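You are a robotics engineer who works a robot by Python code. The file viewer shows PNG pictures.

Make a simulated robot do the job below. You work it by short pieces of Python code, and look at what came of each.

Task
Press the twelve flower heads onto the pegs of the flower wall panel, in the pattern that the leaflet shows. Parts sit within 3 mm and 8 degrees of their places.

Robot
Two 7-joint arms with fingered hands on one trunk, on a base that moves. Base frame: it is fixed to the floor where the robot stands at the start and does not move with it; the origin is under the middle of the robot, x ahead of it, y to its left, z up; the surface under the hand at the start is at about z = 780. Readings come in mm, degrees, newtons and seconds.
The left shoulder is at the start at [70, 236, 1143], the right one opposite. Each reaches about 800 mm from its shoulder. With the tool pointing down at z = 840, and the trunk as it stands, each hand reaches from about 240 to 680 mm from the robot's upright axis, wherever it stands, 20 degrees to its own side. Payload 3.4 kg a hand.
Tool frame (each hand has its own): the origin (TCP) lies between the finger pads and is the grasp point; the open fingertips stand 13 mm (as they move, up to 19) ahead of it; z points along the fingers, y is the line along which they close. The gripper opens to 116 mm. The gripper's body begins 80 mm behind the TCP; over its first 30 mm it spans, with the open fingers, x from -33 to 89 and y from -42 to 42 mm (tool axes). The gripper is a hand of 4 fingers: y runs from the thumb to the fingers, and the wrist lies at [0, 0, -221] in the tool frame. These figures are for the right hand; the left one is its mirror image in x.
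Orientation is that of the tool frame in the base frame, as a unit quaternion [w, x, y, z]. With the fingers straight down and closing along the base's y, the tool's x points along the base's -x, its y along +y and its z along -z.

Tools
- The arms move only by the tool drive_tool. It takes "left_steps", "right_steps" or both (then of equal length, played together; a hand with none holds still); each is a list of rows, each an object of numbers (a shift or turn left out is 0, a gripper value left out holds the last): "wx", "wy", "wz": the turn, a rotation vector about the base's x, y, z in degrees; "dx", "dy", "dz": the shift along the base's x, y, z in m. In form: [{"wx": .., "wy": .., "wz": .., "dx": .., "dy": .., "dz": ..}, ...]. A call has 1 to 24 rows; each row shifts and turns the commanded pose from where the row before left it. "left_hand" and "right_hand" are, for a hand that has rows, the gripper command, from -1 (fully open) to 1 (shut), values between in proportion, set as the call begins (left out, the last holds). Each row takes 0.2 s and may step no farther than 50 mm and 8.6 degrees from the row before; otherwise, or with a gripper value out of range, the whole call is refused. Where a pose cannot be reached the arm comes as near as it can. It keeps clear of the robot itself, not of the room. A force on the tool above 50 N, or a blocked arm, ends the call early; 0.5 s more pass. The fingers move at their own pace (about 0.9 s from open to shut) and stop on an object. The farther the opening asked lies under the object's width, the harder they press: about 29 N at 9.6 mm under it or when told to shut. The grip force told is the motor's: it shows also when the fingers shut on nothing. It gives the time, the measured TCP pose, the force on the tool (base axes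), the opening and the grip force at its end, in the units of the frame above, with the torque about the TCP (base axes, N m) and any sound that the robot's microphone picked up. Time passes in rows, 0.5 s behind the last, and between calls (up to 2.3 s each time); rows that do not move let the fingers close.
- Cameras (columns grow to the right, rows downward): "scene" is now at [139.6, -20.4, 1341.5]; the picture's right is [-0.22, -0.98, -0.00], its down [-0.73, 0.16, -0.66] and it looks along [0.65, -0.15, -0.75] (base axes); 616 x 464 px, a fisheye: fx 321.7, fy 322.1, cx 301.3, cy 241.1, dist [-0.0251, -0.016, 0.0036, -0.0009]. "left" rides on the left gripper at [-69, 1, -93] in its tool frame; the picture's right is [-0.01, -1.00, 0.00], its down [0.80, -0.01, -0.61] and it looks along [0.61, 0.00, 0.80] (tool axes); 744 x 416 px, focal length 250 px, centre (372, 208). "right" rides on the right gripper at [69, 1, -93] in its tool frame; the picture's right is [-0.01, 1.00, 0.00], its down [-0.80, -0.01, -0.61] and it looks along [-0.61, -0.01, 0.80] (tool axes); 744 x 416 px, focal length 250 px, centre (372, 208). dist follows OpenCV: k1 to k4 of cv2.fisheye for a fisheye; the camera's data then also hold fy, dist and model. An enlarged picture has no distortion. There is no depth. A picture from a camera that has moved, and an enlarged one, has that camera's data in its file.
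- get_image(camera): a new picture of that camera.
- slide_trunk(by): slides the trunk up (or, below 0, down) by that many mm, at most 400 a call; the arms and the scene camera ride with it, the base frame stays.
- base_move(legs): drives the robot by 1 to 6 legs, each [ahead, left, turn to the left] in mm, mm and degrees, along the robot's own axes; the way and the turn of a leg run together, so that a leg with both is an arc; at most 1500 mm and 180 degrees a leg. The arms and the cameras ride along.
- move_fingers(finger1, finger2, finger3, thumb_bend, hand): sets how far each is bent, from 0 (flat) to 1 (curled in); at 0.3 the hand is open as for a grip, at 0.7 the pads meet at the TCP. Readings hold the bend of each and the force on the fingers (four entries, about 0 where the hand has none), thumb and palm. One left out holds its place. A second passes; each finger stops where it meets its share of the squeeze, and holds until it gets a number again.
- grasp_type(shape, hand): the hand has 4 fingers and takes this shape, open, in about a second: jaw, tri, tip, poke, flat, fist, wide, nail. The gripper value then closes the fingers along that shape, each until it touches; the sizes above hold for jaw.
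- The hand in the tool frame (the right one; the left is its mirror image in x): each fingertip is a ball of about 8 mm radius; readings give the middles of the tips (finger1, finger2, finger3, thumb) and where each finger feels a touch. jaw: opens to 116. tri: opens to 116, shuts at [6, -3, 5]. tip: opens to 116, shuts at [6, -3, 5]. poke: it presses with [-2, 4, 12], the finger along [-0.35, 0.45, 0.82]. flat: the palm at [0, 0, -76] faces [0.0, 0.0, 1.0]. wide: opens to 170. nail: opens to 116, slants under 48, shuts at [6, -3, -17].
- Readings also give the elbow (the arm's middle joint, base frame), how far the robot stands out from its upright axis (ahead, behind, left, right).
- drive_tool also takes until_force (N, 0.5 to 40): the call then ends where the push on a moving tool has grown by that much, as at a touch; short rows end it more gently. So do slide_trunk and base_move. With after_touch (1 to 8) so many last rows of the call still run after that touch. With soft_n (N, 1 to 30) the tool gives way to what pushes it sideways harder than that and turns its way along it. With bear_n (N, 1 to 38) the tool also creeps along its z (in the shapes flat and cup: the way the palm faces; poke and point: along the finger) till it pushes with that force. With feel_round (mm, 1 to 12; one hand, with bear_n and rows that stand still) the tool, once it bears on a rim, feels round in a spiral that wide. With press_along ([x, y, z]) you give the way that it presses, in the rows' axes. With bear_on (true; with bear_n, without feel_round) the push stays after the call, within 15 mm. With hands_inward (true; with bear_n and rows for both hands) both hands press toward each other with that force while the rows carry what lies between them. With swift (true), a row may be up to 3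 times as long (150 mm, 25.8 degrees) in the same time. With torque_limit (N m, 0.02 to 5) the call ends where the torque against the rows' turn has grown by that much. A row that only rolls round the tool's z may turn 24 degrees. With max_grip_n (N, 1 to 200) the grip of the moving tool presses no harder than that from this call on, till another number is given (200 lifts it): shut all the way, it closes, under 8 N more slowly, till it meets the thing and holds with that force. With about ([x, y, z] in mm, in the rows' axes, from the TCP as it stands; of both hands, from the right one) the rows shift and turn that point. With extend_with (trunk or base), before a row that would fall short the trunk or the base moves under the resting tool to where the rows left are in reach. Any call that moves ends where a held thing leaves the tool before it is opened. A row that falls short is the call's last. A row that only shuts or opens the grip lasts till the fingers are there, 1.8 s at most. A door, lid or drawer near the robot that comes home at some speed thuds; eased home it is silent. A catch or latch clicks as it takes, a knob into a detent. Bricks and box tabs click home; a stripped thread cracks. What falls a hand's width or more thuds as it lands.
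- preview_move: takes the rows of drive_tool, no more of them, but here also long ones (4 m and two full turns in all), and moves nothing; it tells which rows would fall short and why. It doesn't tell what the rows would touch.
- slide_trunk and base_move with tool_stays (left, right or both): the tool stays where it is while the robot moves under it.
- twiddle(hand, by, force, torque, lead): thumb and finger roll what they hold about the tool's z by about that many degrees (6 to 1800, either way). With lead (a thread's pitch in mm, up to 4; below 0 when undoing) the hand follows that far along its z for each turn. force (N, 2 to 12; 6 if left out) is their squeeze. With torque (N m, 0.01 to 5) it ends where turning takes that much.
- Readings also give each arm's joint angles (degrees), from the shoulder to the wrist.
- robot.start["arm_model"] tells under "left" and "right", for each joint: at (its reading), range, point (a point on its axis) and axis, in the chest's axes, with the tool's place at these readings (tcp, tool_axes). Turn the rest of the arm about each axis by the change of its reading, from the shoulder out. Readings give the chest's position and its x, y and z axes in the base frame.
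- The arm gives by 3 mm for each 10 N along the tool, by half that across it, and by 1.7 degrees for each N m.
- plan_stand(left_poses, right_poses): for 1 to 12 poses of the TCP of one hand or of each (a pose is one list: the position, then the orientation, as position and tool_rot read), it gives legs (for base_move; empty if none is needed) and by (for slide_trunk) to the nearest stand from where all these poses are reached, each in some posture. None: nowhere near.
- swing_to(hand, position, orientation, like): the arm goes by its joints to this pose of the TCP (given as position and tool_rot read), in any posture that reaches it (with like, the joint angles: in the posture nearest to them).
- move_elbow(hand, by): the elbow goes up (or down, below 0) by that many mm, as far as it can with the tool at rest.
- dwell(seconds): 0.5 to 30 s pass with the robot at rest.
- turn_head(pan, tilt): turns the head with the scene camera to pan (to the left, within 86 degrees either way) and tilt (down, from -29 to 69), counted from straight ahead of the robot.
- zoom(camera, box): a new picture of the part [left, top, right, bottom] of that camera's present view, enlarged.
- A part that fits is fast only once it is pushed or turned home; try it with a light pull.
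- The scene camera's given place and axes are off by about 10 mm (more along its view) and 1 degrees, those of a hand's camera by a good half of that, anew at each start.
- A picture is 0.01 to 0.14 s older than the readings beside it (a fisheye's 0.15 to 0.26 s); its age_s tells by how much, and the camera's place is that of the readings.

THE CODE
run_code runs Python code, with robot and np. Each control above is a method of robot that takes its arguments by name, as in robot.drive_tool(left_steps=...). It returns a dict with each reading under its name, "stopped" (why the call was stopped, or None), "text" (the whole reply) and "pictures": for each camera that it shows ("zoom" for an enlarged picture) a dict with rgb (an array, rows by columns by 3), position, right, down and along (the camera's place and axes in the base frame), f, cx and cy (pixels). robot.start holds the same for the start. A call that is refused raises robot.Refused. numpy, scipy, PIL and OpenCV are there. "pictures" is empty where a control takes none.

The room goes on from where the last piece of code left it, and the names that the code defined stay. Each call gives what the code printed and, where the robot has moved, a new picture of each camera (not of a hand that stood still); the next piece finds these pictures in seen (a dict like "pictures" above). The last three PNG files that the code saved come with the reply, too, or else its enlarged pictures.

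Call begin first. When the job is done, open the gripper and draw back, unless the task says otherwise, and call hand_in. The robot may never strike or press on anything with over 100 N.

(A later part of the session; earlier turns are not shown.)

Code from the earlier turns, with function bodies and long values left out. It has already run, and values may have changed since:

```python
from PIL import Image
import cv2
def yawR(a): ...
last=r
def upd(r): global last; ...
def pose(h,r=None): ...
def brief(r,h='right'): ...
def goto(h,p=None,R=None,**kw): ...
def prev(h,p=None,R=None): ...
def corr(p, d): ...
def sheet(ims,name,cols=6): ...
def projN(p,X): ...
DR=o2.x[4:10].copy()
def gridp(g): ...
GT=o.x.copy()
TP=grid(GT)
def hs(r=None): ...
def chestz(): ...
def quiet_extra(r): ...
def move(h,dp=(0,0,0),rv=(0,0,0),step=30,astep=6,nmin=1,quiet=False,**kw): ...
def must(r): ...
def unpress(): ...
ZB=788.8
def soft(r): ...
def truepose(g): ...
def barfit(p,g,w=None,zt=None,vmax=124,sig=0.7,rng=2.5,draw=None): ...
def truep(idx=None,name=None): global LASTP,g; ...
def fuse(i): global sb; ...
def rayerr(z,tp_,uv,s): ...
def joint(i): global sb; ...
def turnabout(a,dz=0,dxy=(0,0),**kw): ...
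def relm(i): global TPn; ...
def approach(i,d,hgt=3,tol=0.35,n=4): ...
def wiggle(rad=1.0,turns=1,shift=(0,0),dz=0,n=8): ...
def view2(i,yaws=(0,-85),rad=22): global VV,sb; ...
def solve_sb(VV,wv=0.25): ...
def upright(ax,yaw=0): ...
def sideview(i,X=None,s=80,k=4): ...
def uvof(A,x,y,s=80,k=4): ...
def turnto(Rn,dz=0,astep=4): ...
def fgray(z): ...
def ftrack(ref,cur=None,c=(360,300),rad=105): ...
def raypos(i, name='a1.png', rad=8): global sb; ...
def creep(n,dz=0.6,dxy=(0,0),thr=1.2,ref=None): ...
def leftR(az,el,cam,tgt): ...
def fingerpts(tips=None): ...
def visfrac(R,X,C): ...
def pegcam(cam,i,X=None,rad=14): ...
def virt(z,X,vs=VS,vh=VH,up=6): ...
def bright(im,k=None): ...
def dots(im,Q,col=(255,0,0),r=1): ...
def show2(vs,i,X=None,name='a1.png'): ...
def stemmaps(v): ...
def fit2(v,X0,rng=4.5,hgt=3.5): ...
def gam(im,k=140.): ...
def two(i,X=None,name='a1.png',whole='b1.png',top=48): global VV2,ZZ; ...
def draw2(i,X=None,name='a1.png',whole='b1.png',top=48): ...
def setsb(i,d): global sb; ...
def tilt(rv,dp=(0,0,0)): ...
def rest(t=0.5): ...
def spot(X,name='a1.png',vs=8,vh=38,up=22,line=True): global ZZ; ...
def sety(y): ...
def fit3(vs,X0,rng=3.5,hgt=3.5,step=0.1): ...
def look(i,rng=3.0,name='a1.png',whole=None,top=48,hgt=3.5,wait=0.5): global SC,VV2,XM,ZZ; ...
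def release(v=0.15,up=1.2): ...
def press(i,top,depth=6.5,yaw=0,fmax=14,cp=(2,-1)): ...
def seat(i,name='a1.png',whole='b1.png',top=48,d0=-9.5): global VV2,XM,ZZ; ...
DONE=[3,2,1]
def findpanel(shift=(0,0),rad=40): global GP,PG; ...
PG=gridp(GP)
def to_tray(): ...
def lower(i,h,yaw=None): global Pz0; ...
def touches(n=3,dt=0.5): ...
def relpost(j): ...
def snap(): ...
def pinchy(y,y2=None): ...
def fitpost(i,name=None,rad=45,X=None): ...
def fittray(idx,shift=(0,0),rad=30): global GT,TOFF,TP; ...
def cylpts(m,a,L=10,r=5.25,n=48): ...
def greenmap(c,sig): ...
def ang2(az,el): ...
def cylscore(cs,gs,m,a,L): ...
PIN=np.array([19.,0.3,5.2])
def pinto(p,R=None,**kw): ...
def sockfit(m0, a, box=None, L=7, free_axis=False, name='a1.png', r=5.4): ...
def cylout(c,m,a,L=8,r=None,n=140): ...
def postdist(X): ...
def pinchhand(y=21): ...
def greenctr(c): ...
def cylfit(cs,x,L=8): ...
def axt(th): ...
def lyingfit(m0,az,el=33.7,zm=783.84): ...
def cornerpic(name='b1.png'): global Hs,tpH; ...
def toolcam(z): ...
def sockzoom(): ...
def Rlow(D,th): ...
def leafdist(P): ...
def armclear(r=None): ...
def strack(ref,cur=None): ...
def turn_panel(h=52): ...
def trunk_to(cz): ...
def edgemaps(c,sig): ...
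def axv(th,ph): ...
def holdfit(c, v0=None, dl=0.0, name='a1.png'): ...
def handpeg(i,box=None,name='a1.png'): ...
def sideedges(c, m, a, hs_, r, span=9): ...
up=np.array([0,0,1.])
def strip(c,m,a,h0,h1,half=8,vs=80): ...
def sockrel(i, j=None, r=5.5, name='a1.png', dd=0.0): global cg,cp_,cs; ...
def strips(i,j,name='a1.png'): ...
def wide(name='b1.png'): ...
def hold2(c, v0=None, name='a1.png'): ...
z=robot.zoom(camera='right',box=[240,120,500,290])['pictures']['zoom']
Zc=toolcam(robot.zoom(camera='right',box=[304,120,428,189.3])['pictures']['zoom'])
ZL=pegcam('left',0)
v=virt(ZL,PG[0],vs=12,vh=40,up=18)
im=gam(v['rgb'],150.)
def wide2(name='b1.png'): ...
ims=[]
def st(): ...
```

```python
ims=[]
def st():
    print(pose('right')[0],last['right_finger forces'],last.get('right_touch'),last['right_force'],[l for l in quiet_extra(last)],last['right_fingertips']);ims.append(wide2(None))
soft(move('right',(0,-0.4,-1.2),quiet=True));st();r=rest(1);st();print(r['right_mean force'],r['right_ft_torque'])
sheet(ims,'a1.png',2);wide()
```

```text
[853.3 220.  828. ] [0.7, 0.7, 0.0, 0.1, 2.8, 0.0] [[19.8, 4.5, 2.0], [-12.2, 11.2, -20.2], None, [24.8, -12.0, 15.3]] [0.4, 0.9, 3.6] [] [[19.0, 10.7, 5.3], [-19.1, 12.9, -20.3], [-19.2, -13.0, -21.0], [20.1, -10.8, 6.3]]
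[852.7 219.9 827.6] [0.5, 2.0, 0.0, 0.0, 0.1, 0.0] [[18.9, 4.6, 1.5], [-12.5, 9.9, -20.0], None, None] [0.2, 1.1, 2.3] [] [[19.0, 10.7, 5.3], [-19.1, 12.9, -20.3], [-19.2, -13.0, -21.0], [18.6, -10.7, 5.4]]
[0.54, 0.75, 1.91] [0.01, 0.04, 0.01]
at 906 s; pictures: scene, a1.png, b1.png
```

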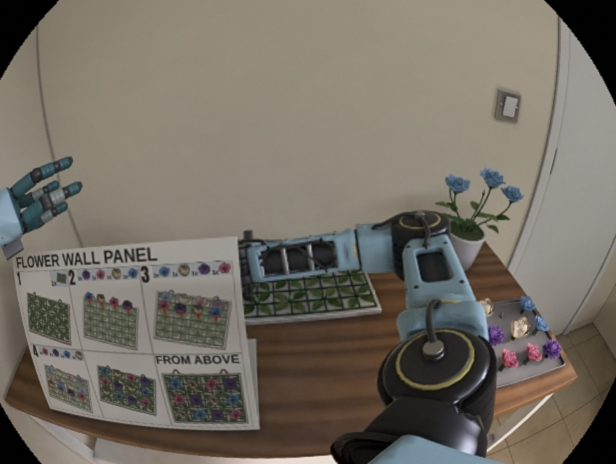

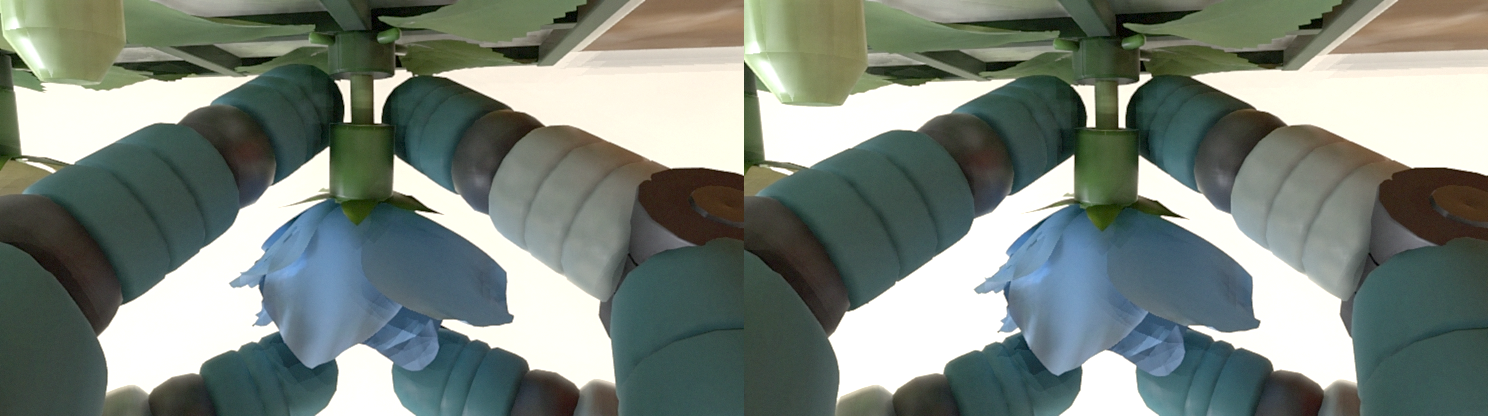

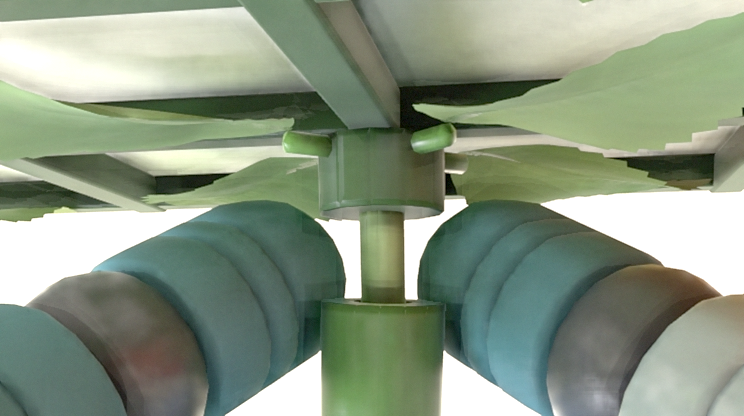

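```python
ims=[]
soft(move('right',(-0.3,0,-1.5),step=0.8,quiet=True));st();r=rest(1);st();print(r['right_mean force'],r['right_ft_torque'])
sheet(ims,'a1.png',2);wide()
```

```text
[852.1 221.  824.8] [0.1, 2.3, 0.5, 0.0, 0.5, 0.0] [None, [-11.9, 12.5, -19.5], [-14.5, -10.2, -12.3], [19.4, -4.7, 1.2]] [0.2, 0.4, 2.5] [] [[19.0, 10.7, 5.3], [-19.1, 12.9, -20.3], [-19.2, -13.0, -21.0], [18.6, -10.7, 5.4]]
[852.3 221.  824.6] [0.1, 2.4, 0.7, 0.0, 1.1, 0.0] [None, [-12.1, 11.9, -19.7], [-13.9, -10.7, -11.3], [18.7, -5.2, 1.2]] [1.1, 0.4, 2.3] [] [[19.0, 10.7, 5.3], [-19.1, 12.9, -20.3], [-19.2, -13.0, -21.0], [18.2, -10.8, 4.4]]
[0.26, -0.21, 2.84] [-0.02, 0.05, -0.01]
at 908 s; pictures: scene, a1.png, b1.png
```

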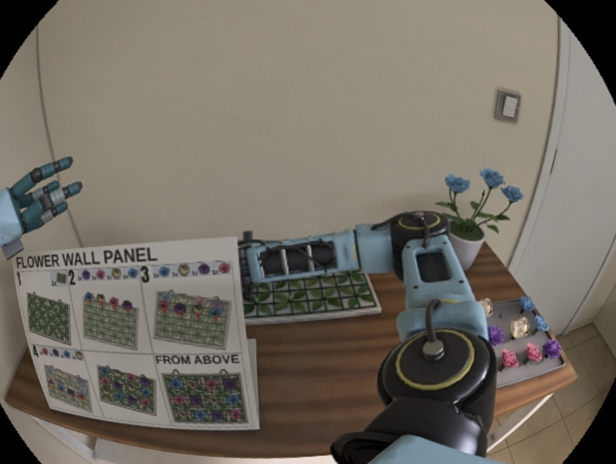

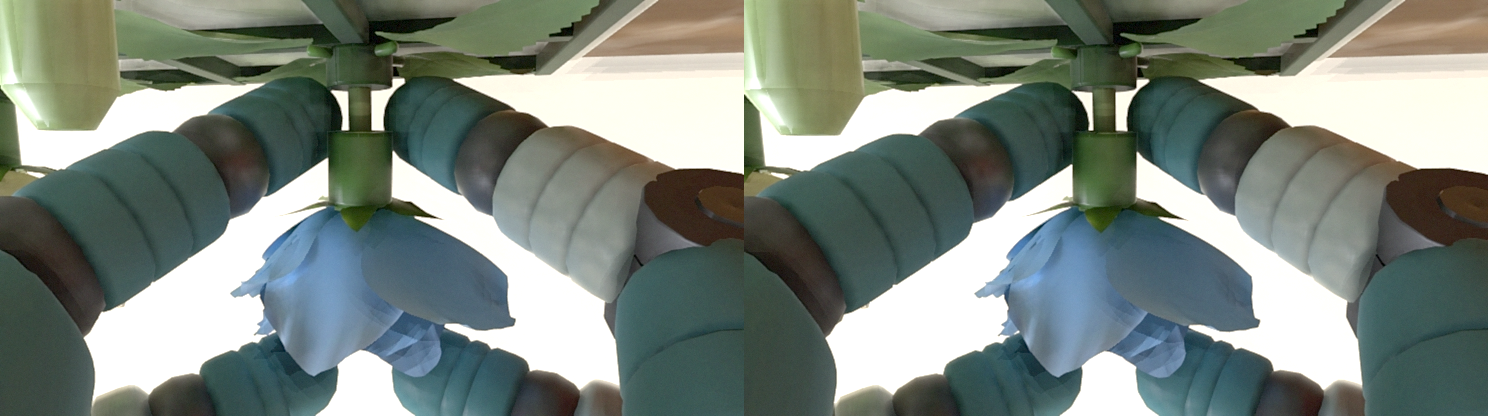

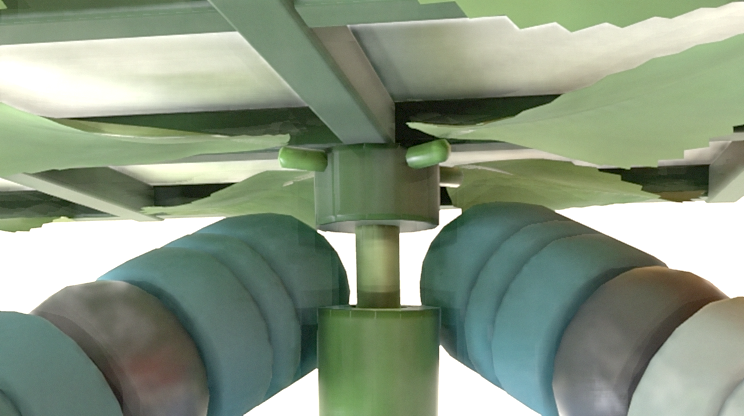

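```python
ims=[]
pinchy(14.5);st()
soft(move('right',(0,0,-1.6),step=0.8,quiet=True));r=rest(1);st();print(r['right_mean force'],r['right_ft_torque'])
sheet(ims,'a1.png',2);wide()
```

```text
w 14.7 g 1.1 ff [0.0, 1.9, 0.8, 0.1, 0.0, 0.0] tips [[19.2, 14.7, 4.2], [-19.1, 12.9, -20.3], [-19.2, -13.0, -21.0], [18.2, -13.4, 3.5]] touch [None, [-11.9, 11.6, -19.7], [-13.4, -10.0, -12.6], None]
[852.  221.3 824.6] [0.0, 1.9, 0.8, 0.1, 0.0, 0.0] [None, [-11.9, 11.6, -19.7], [-13.4, -10.0, -12.6], None] [-0.1, 0.3, 3.6] [] [[19.2, 14.7, 4.2], [-19.1, 12.9, -20.3], [-19.2, -13.0, -21.0], [18.2, -13.4, 3.5]]
[851.8 220.3 825.5] [2.4, 2.4, 0.3, 0.0, 0.0, 0.0] [[23.3, 16.9, 14.7], [-12.4, 12.9, -20.2], None, None] [-0.1, 0.3, 5.4] [] [[19.2, 14.7, 4.2], [-19.1, 12.9, -20.3], [-19.2, -13.0, -21.0], [18.2, -13.4, 3.5]]
[0.35, 0.61, 4.87] [0.05, 0.02, -0.02]
at 911 s; pictures: scene, right, a1.png, b1.png
```

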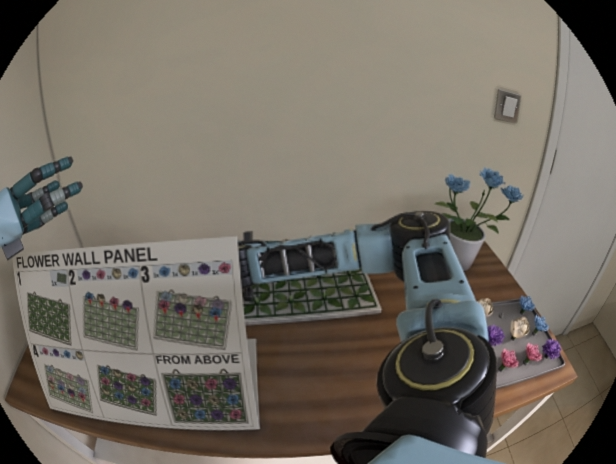

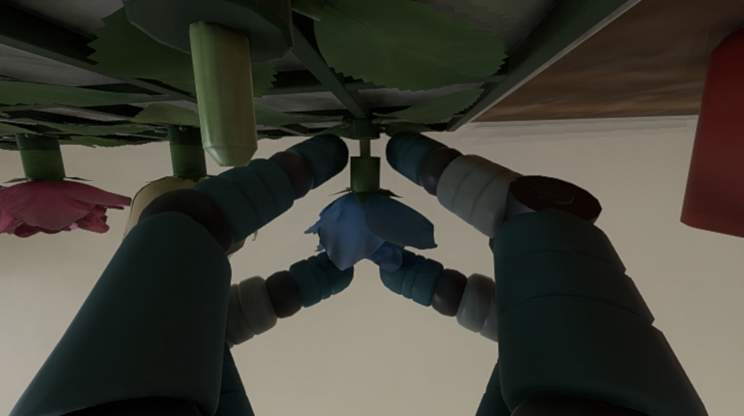

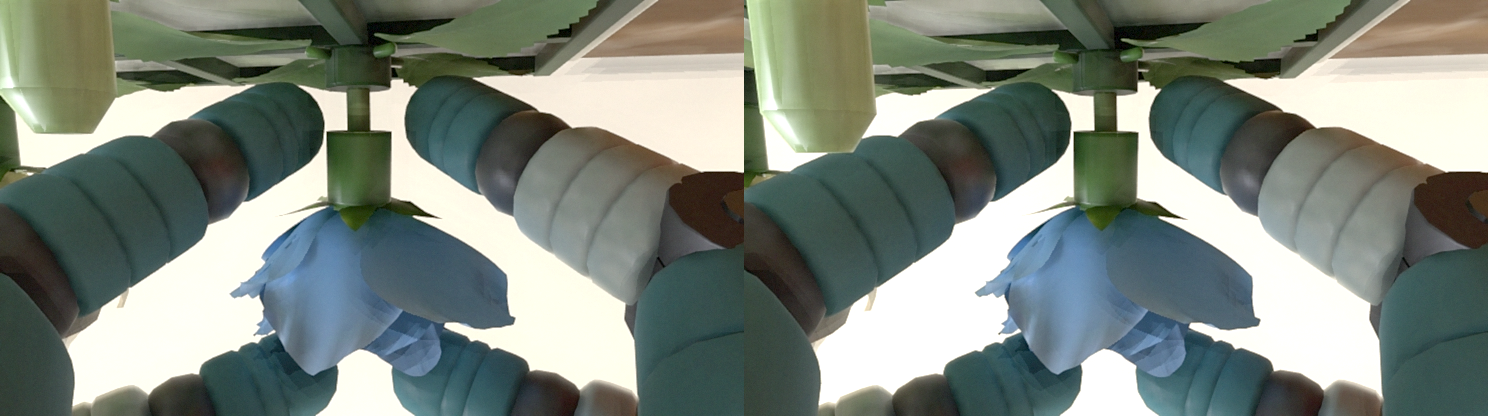

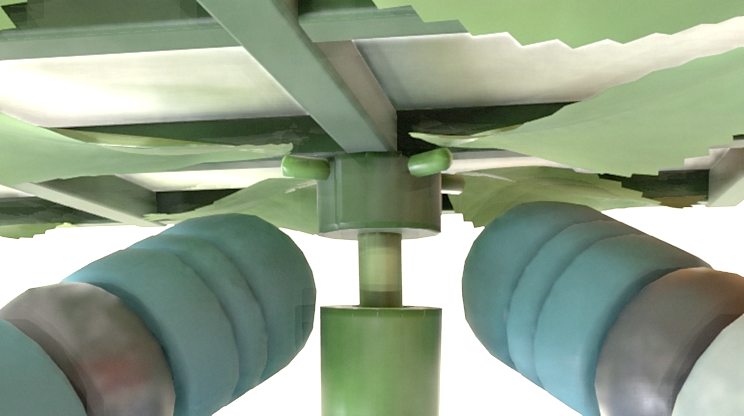

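```python
ims=[]
soft(move('right',(0,0,4),step=1.5,quiet=True));st()
pinchy(22,17);soft(move('right',(0,0,4),step=2,quiet=True));st()
d=ang2(-8,0);soft(move('right',-16*d+[0,0,1],step=3,quiet=True,until_force=2));st();armclear()
sheet(ims,'a1.png',2)
```

```text
[853.1 219.9 827.8] [0.1, 0.1, 0.0, 0.1, 0.1, 0.0] None [0.3, -1.4, 0.2] [] [[19.2, 14.7, 4.2], [-19.1, 12.9, -20.3], [-19.2, -13.0, -21.0], [18.2, -13.4, 3.5]]
w 25.7 g 0.1 ff [0.0, 0.0, 0.1, 0.0, 0.0, 0.0] tips [[18.8, 23.0, 4.9], [-19.1, 12.9, -20.3], [-19.2, -13.0, -21.0], [19.2, -18.6, 3.6]] touch None
[854.2 221.1 830.7] [0.0, 0.1, 0.0, 0.0, 0.1, 0.0] None [0.5, -0.1, 0.3] [] [[18.5, 23.1, 4.4], [-19.1, 12.9, -20.3], [-19.2, -13.0, -21.0], [19.2, -18.6, 3.6]]
[837.7 223.3 831. ] [0.1, 0.0, 0.0, 0.1, 0.1, 0.0] None [-0.2, -0.1, 0.1] [] [[18.5, 23.1, 4.4], [-19.1, 12.9, -20.3], [-19.2, -13.0, -21.0], [19.2, -18.6, 3.6]]
   elbow [ 572.6  -44.7 1006.5] wrist [645. 250. 936.] forearm-leaflet 83 joints [64.8, 76.8, -79.7, 108.3, 17.9, -85.2, 10.9]
at 915 s; pictures: scene, right, a1.png
```

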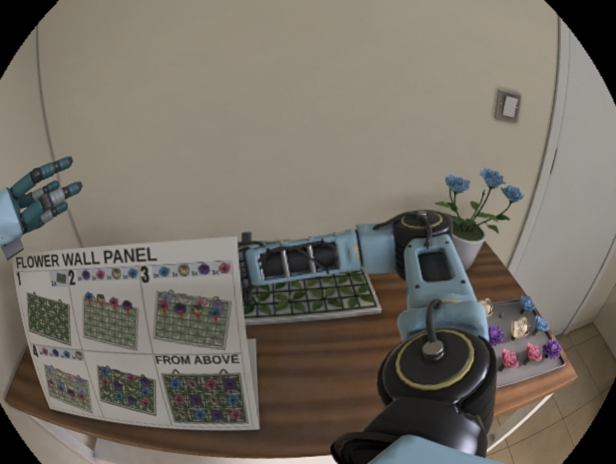

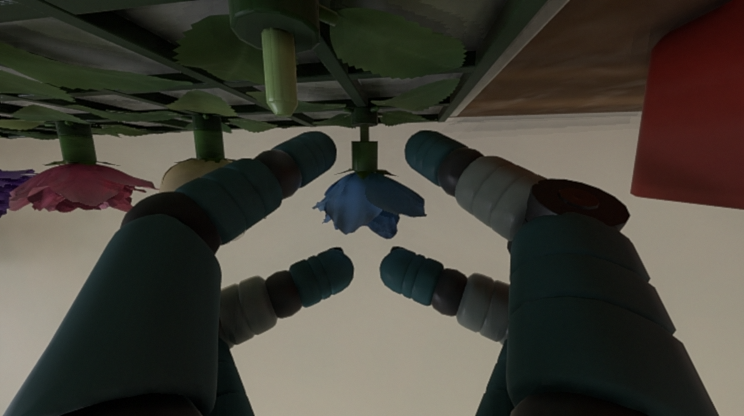

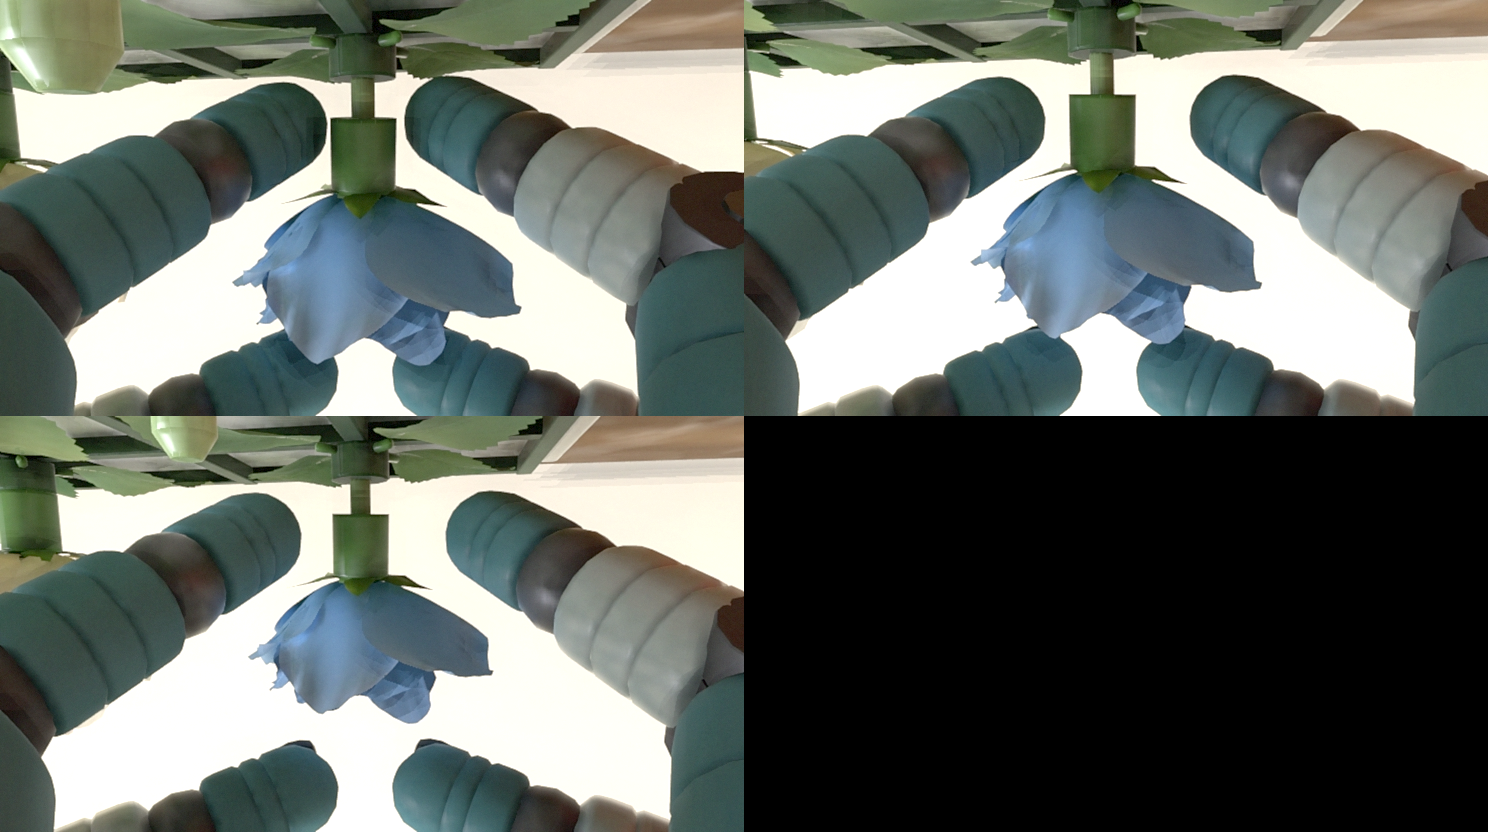

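```python
def pinpos(): p,R=pose('right');return p+R.apply(PIN)
P=pinpos();print(P)
must(pinto(P+[-6,1,3],Rlow(-8,53),step=4,astep=2,quiet=True,until_force=2.5));armclear()
must(pinto(P+[-14,1,4],Rlow(6,53),step=4,astep=2,quiet=True,until_force=2.5));armclear()
must(pinto(P+[-28,0,6],Rlow(18,50),step=4,astep=2,quiet=True,until_force=2.5));armclear();hs()
must(pinto(P+[-30,-4,60],Rlow(24,42),step=8,astep=3,quiet=True,until_force=2.5));armclear();hs()
```

```text
[833.35 224.24 811.81]
   elbow [ 576.1  -43.8 1009.4] wrist [661. 246. 967.] forearm-leaflet 82 joints [66.9, 77.8, -76.6, 107.0, 29.4, -84.1, 4.6]
   elbow [ 560.6  -80.2 1026.9] wrist [648. 209. 967.] forearm-leaflet 83 joints [65.0, 86.3, -76.9, 114.0, 29.3, -70.6, -1.8]
   elbow [ 543.4 -107.6 1043.8] wrist [655. 174. 978.] forearm-leaflet 95 joints [64.5, 93.6, -76.3, 116.6, 36.6, -57.1, -13.4]
w 26.4 g 0.1 ff [0.0, 0.0, 0.0, 0.1, 0.0, 0.1] tips [[18.5, 23.1, 4.4], [-19.1, 12.9, -20.3], [-19.2, -13.0, -21.0], [19.2, -18.6, 3.6]] touch None
   elbow [ 542.9 -109.7 1050.2] wrist [ 679.  163. 1054.] forearm-leaflet 107 joints [69.9, 94.8, -67.8, 112.6, 60.3, -62.8, -37.6]
w 26.4 g 0.0 ff [0.0, 0.0, 0.0, 0.0, 0.0, 0.0] tips [[18.5, 23.1, 4.4], [-19.1, 12.9, -20.3], [-19.2, -13.0, -21.0], [19.2, -18.6, 3.6]] touch None
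at 923 s; pictures: scene, right
```

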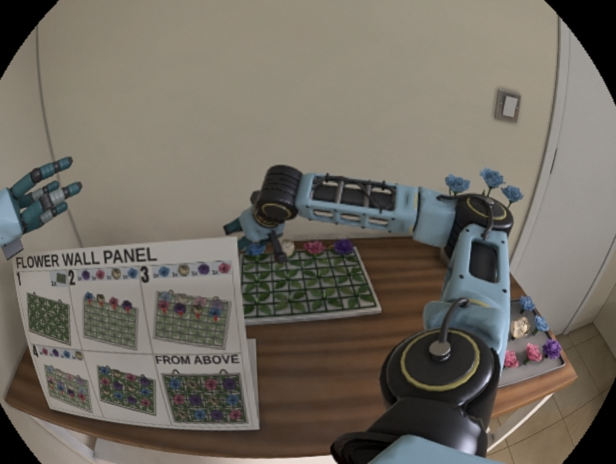

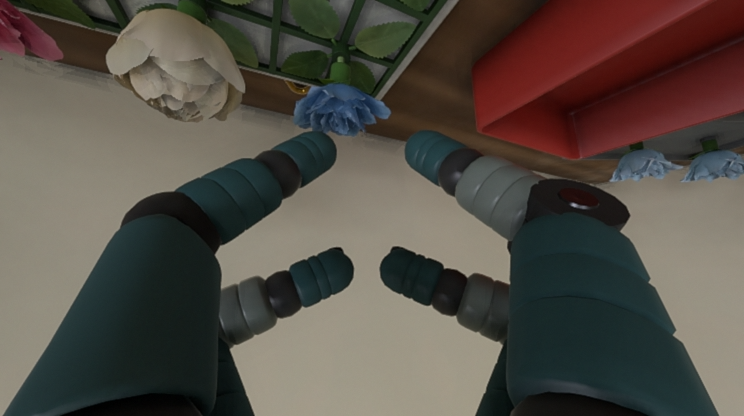

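```python
print(prev('right',[843,222,900],yawR(0)))
must(goto('right',[830,215,900],yawR(0),step=10,astep=4,quiet=True));armclear()
r=press(0,37,depth=3.6,yaw=0);armclear();print(quiet_extra(r))
```

```text
every row is in reach
right fingertips at the last pose, as now bent (base frame): [[825.0, 244.0, 895.0], [863.0, 235.0, 921.0], [863.0, 209.0, 921.0], [825.0, 202.0, 896.0]]
   elbow [ 598.1   31.6 1040.9] wrist [ 829.  216. 1120.] forearm-leaflet 156 joints [84.1, 61.9, -62.5, 57.7, 75.1, -107.1, -46.0]
["stopped in row 11 (right hand): the force on the tool changed by as much as was asked; the commanded pose now lies on the row's line, as far along as the tool got"]
right pos [845.2 223.3 860.2] rot [ 0.11  0.   -0.11] F [-0.1, -0.4, 0.8] w 0.1 g 0.0 stop stopped in row 11 (right hand): the force on the tool changed by as much as was asked; the commanded pose now lies on the row's line, as far along as the tool got
w 0.1 g 0.0 ff [0.0, 0.0, 0.0, 0.0, 0.9, 0.1] tips [[18.8, 13.1, -21.0], [-19.1, 12.9, -20.3], [-19.2, -13.0, -21.0], [1.0, 0.0, 5.5]] touch [None, None, None, [2.1, -1.6, 15.5]]
['heard: snap']
right pos [841.9 222.8 853.5] rot [ 0.23 -0.11 -0.11] F [-1.5, -0.8, 14.2] w 0.1 g 0.0 stop None
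w 0.1 g 0.0 ff [0.0, 0.0, 0.0, 0.0, 13.8, 0.1] tips [[18.8, 13.1, -21.0], [-19.1, 12.9, -20.3], [-19.2, -13.0, -21.0], [0.6, 1.7, 6.0]] touch [None, None, None, [2.8, -1.0, 16.3]]
sank 6.7000000000000455 touch z - expected -0.2780609130982157
   elbow [ 595.3   43.7 1023.3] wrist [ 841.  222. 1074.] forearm-leaflet 145 joints [79.5, 58.8, -62.5, 51.5, 74.3, -100.5, -49.1]
['heard: snap']
at 934 s; pictures: scene, right
```

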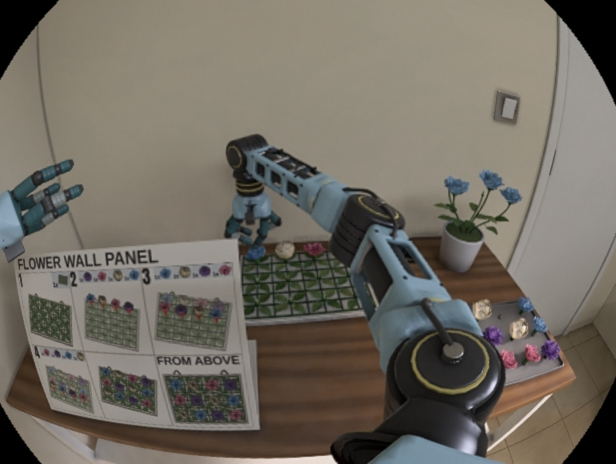

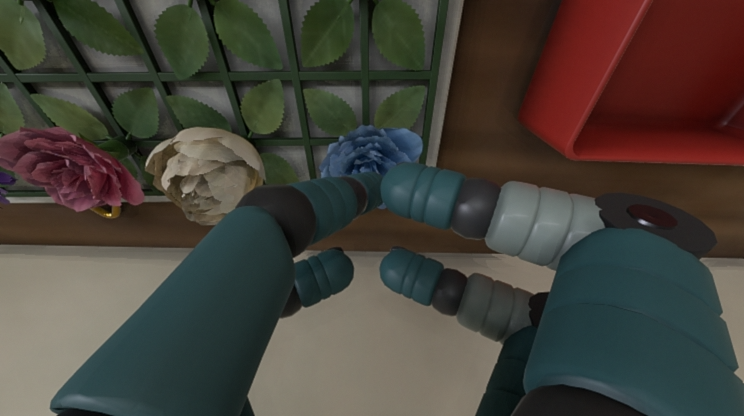

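```python
unpress();DONE.append(0)
must(goto('right',[760,100,915],yawR(0),step=20,quiet=True));rest()
seat(0,top=37);g=findpanel()
print(TP.round(1),GT,ZB)
```

```text
   scene shift [7.4 0.5] n 4 of 4 sd [0.48 0.1 ]
   left shift [1.3 0.4] n 3 of 3 sd [0.25 0.37]
   fit scores [0.71 0.75] best alone [0.71, 0.76]
MOUTH [-0.55  0.35 -9.95]
panel [771.1  118.25 813.08  -0.74] moved [-0.53 -0.3   0.    0.08] inliers 12 of 15 res 0.9
[[ 593.3 -174.7  785. ]
 [ 586.4 -243.7  785. ]
 [ 579.4 -312.8  785. ]
 [ 572.5 -381.8  785. ]
 [ 524.6 -167.7  785. ]
 [ 517.6 -236.8  785. ]
 [ 510.7 -305.8  785. ]
 [ 503.8 -374.9  785. ]
 [ 455.9 -160.8  785. ]
 [ 448.9 -229.9  785. ]
 [ 442.  -298.9  785. ]
 [ 435.1 -368.   785. ]] [ 515.34 -275.81  781.24   -5.74   69.06   69.4 ] 788.8
at 940 s; pictures: scene, right, a1.png, b1.png
```

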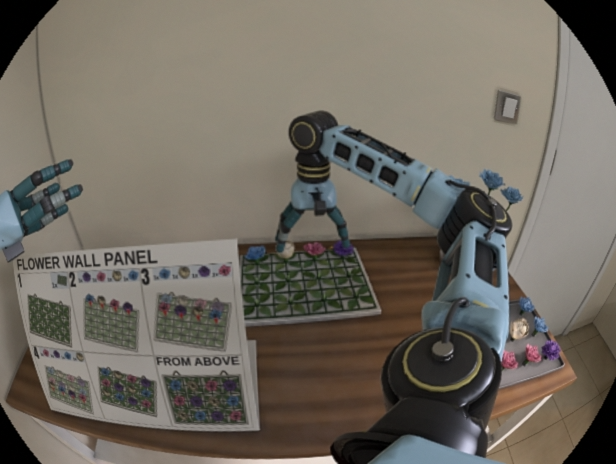

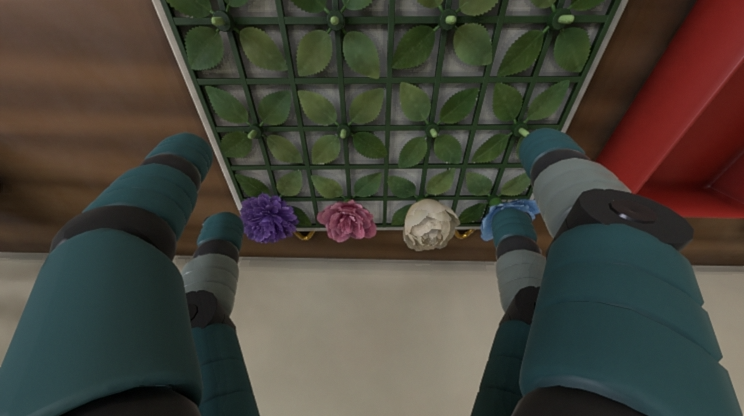

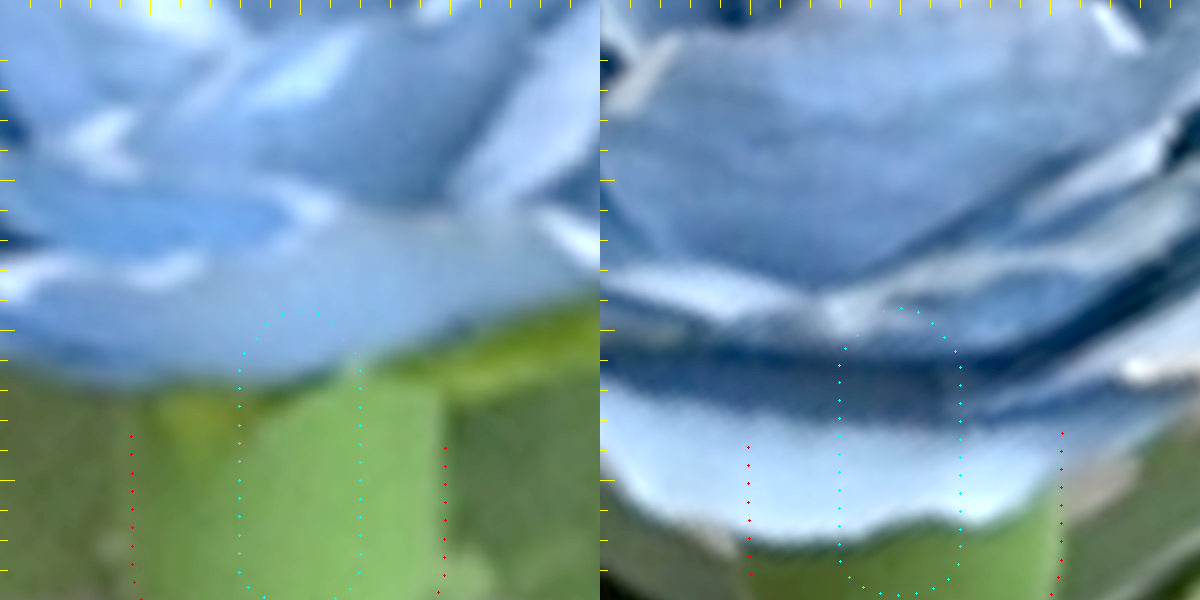

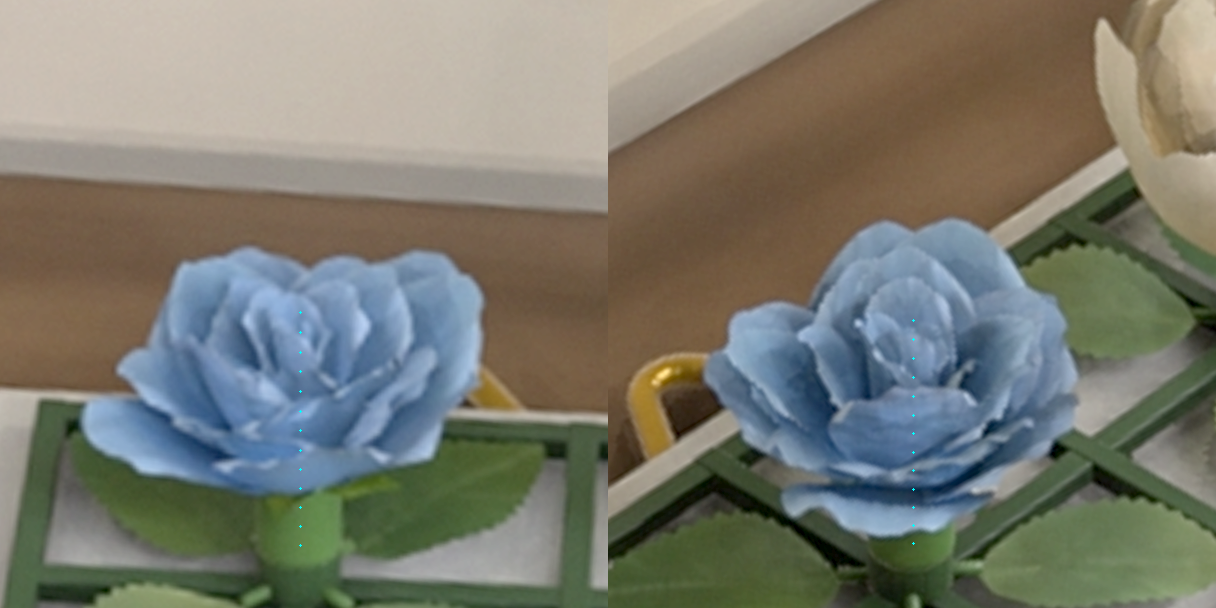

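```python
GP=g;PG=gridp(GP)
to_tray()
for D in(-6,-20,-35):
    R=Rlow(D,62);P=np.r_[TP[9][:2],795]-R.apply(PIN);print(D,prev('right',P,R)[:400])
    q=R.as_quat();r=robot.plan_stand(right_poses=[[float(x) for x in np.r_[P,q[3],q[:3]]]]);print(r['text'][:200])
```

```text
base [96.0, 151.1, 1.4] None []
[79.1, 133.1, -73.4, 133.0, 101.3, -91.2, -48.8] [12.0, -303.0, 1185.1] left [ 669.5  -14.4 1240.2]
-6 right hand would fall short: row 3, 4, 5, 6, 7, 8, 9 (row 3: joint 4 at its end (1 is at the shoulder); short by 21.0 mm and 7.0 degrees; another posture of the arm reaches the last pose; with extend_with the robot looks for a place from which the rows are in reach)
right fingertips at the last pose, as now bent (base frame): [[455.0, -164.0, 794.0], [473.0, -166.0, 827.0], [460.0, -298.0, 827.0],
legs: []
by: 0.0
-20 right hand would fall short: row 3, 4, 5, 6, 7, 8, 9 (row 3: joint 4 at its end (1 is at the shoulder); short by 26.0 mm and 7.0 degrees; another posture of the arm reaches the last pose; with extend_with the robot looks for a place from which the rows are in reach)
right fingertips at the last pose, as now bent (base frame): [[471.0, -168.0, 794.0], [488.0, -174.0, 827.0], [443.0, -298.0, 827.0],
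legs: []
by: 0.0
-35 right hand would fall short: row 2, 3, 4, 5, 6, 7, 8 (row 2: joint 4 at its end (1 is at the shoulder); short by 9.0 mm and 3.0 degrees; another posture of the arm reaches the last pose; with extend_with the robot looks for a place from which the rows are in reach)
right fingertips at the last pose, as now bent (base frame): [[486.0, -176.0, 795.0], [501.0, -186.0, 828.0], [426.0, -295.0, 828.0], 
legs: []
by: 0.0
at 948 s; pictures: scene, right, left
```

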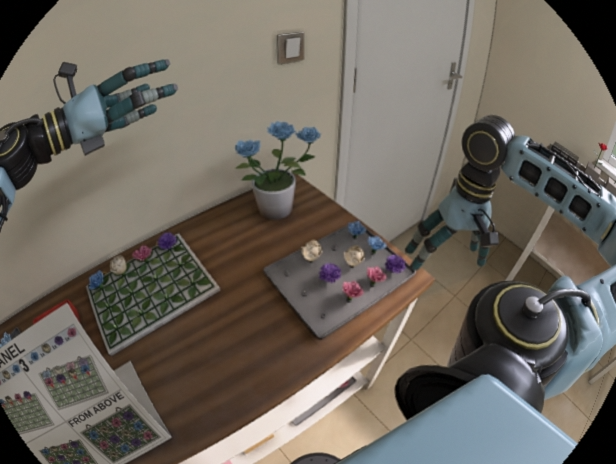

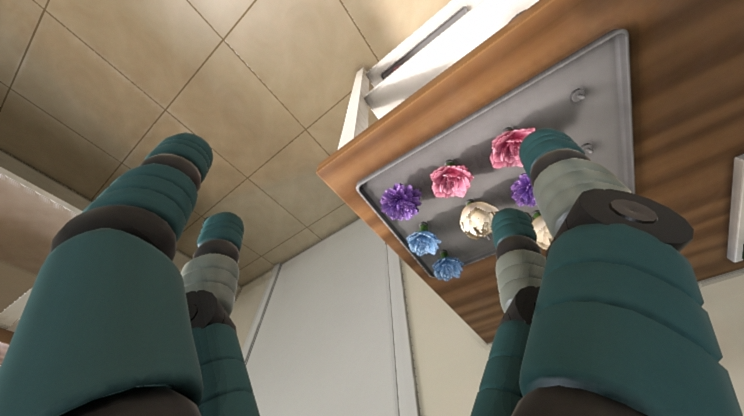

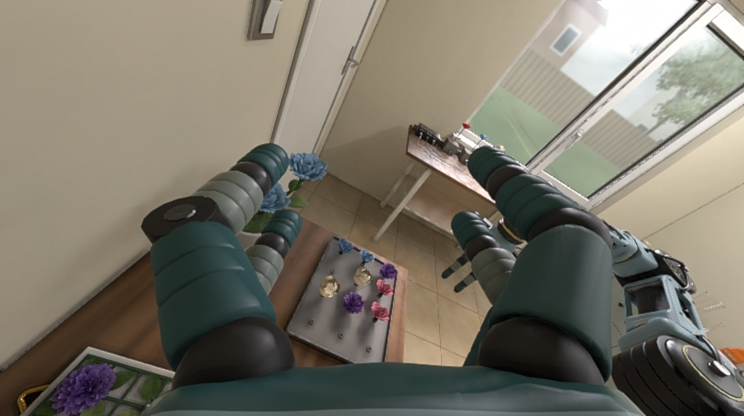

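```python
must(upd(robot.slide_trunk(by=90.,tool_stays='right')));print(chestz(),pose('left')[0],pose('right')[0])
must(goto('right',[520,-205,900],yawR(-6),step=25,quiet=True));rest();armclear()
fittray([0,4,8]);print(TP[9])
for D in(-6,-20,-35):
    R=Rlow(D,62);P=np.r_[TP[9][:2],830]-R.apply(PIN);print(D,prev('right',P,R)[:300])
```

```text
1229.4 [ 667.7  -14.5 1328.4] [ 319.6 -320.9  970. ]
   elbow [ 259.5 -342.6 1210.9] wrist [ 521. -207. 1120.] forearm-leaflet 441 joints [72.8, 78.1, -90.8, 108.7, 80.7, -74.0, -50.5]
Traceback (most recent call last):
  File "code224", line 3, in <module>
    fittray([0,4,8]);print(TP[9])
    ~~~~~~~^^^^^^^^^
  File "code163", line 6, in fittray
    o,s=fitpost(j,X=TP[j]+[shift[0],shift[1],0],rad=rad);print('post',j,o[:2]+shift,s)
        ~~~~~~~^^^^^^^^^^^^^^^^^^^^^^^^^^^^^^^^^^^^^^^^^
  File "code162", line 19, in fitpost
    return onz(c,*(projN(c,X)+o),ZB)-X,round(float(s.max()),2)
           ~~~^^^^^^^^^^^^^^^^^^^^^^
  File "code3", line 13, in onz
    o,d=ray(p,u,v); return o+d*(z-o[2])/d[2]
        ~~~^^^^^^^
TypeError: 'numpy.ndarray' object is not callable
at 953 s; pictures: scene, right, left, 1966_zoom.png
```

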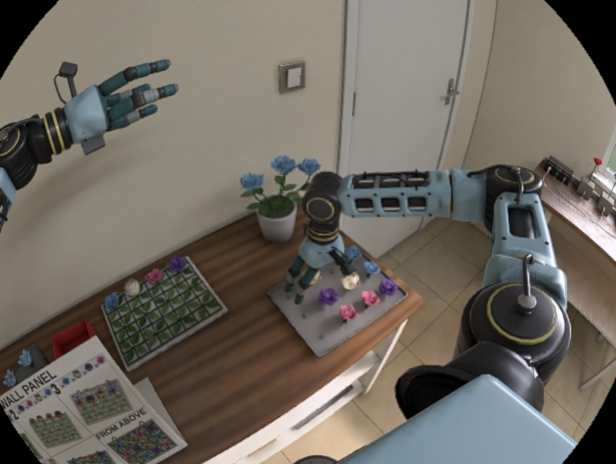

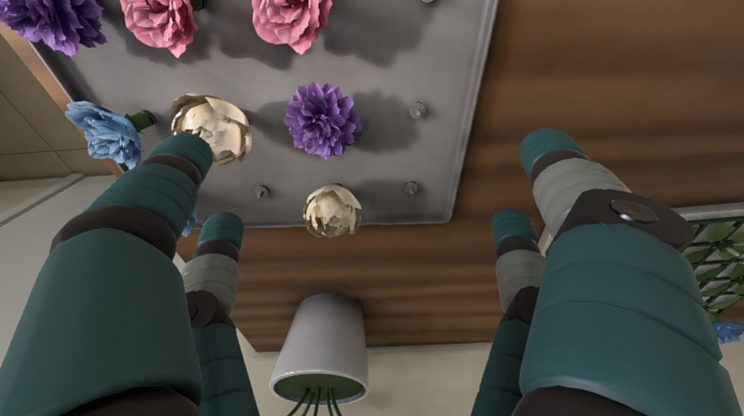

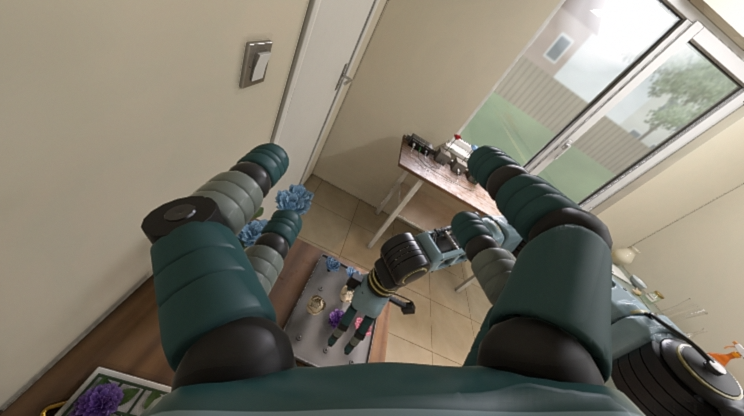

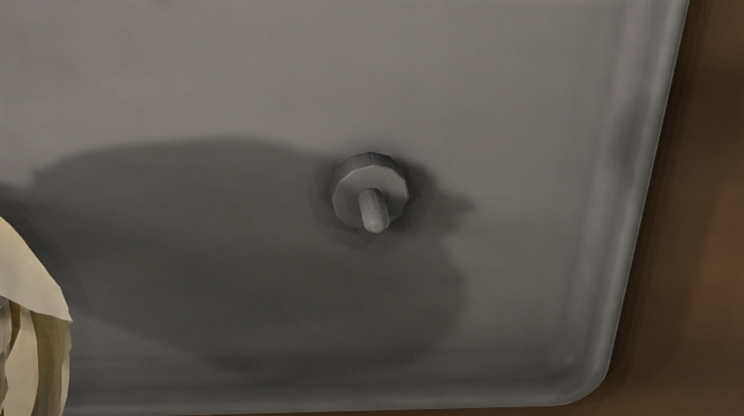

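```python
import linecache,re,ast
names={}
for k in sorted([k for k in linecache.cache if re.fullmatch(r'code\d+',k)],key=lambda s:int(s[4:])):
    src=''.join(linecache.cache[k][2])
    try: tr=ast.parse(src)
    except Exception: continue
    for nd in tr.body:
        if isinstance(nd,ast.FunctionDef): names[nd.name]=(k,ast.get_source_segment(src,nd))
bad=[n for n in names if n in globals() and not callable(globals()[n])];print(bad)
for n in bad:
    if n in('ray',): print(names[n][1]);exec(names[n][1],globals())
fittray([0,2,4]);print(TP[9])
for D in(-6,-20,-35):
    R=Rlow(D,62);P=np.r_[TP[9][:2],830]-R.apply(PIN);print(D,prev('right',P,R)[:300])
```

```text
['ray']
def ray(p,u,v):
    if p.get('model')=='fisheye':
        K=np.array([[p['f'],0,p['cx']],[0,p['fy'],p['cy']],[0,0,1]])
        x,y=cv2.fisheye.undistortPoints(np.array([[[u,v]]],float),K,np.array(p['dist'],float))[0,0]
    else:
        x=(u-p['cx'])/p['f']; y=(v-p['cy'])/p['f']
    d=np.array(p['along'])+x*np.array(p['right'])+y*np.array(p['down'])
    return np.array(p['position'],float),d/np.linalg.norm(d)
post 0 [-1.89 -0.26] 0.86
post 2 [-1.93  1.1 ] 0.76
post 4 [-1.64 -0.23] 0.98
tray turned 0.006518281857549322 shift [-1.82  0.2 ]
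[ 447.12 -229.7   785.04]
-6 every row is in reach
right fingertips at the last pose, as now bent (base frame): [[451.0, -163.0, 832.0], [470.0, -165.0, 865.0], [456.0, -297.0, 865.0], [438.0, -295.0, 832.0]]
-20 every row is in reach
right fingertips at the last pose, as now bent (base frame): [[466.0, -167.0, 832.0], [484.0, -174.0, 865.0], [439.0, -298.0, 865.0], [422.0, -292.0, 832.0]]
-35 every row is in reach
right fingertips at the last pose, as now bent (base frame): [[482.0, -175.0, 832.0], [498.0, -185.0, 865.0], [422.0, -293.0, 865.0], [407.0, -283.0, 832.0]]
at 953 s; pictures: scene, 1969_zoom.png, 1971_zoom.png, 1973_zoom.png
```

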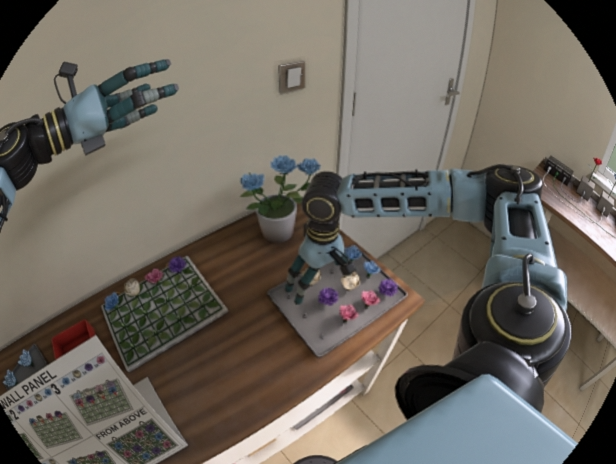

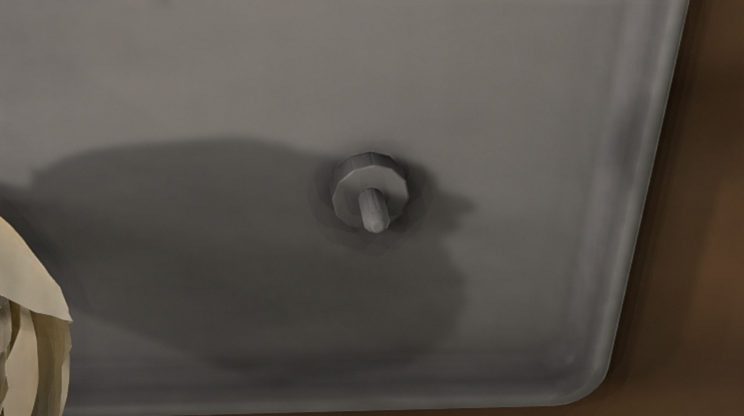

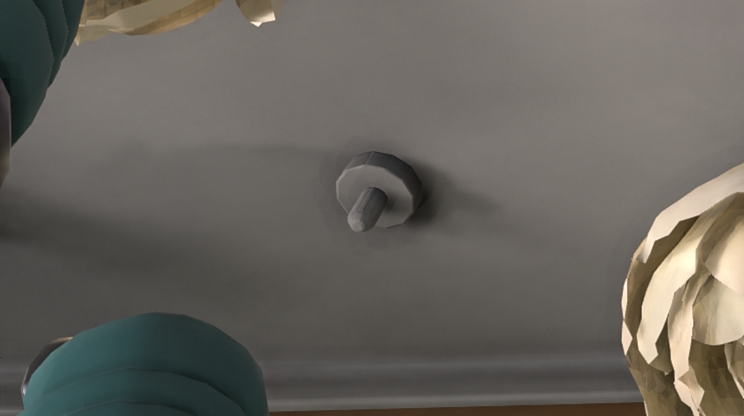

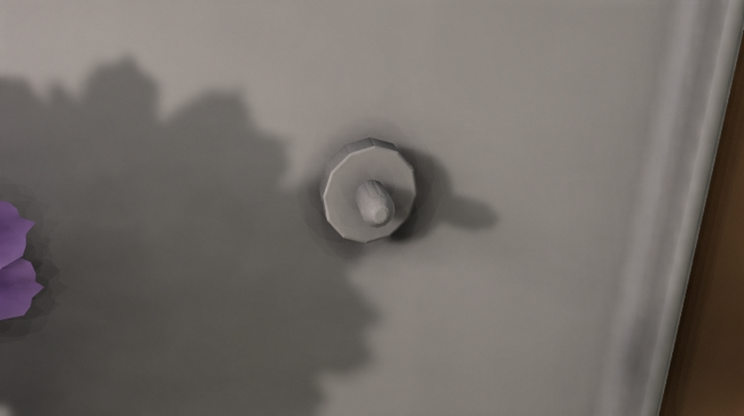

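```python
pinchhand(28)
def frontof(i,D,th,back,z,**kw):
    return pinto(np.r_[TP[i][:2],z]-back*ang2(D,0),Rlow(D,th),**kw)
DT=-22
must(frontof(9,DT,30,10,890,step=15,astep=5,quiet=True));armclear()
must(frontof(9,DT,61,55,850,step=12,astep=5,quiet=True));armclear()
must(frontof(9,DT,61,40,815,step=5,astep=5,quiet=True,until_force=3));armclear();rest();brief(last)
z=robot.zoom(camera='right',box=[250,60,490,220])['pictures']['zoom'];c=corr(z,DR);im=gam(c['rgb'],130.);dots(im,cylout(c,np.r_[TP[9][:2],ZB],up,10)[0][::3]);Image.fromarray(im).save('a1.png')
```

```text
w 53.8 g 0.1 ff [0.0, 0.1, 0.1, 0.0, 0.0, 0.1] tips [[19.2, 23.9, -5.0], [-19.0, 12.5, -20.9], [-19.3, -12.6, -21.6], [17.9, -45.2, 5.2]] touch None
w 74.4 g 0.0 ff [0.0, 0.0, 0.1, 0.1, 0.0, 0.0] tips [[18.8, 44.0, 4.2], [-19.0, 12.5, -20.9], [-19.3, -12.6, -21.6], [17.9, -45.2, 5.2]] touch None
w 42.3 g 0.1 ff [0.0, 0.0, 0.0, 0.0, 0.1, 0.0] tips [[19.3, 29.2, 4.9], [-19.0, 12.5, -20.9], [-19.3, -12.6, -21.6], [17.3, -28.4, 4.7]] touch None
   elbow [ 140.2 -355.6 1247.5] wrist [ 346. -187. 1098.] forearm-leaflet 473 joints [63.2, 104.4, -100.6, 142.4, 29.2, -56.1, -5.1]
['right hand out of reach, approached as far as the arm can: row 2 (row 2: joint 4 at its end (1 is at the shoulder); short by 9.0 mm and 4.0 degrees)']
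   elbow [ 134.2 -356.6 1243.8] wrist [ 326. -180. 1081.] forearm-leaflet 471 joints [65.2, 104.7, -109.1, 143.9, 15.5, -55.8, 2.5]
   elbow [ 218.7 -347.7 1171.2] wrist [ 237. -145.  942.] forearm-leaflet 442 joints [47.6, 79.7, -127.3, 129.1, -41.4, -83.5, 45.9]
right pos [ 415.9 -217.1  833.7] rot [-11.59 -59.88 -19.8 ] F [-0.9, -0.2, -1.1] w 41.9 g 0.1 stop None
at 966 s; pictures: scene, right, a1.png
```

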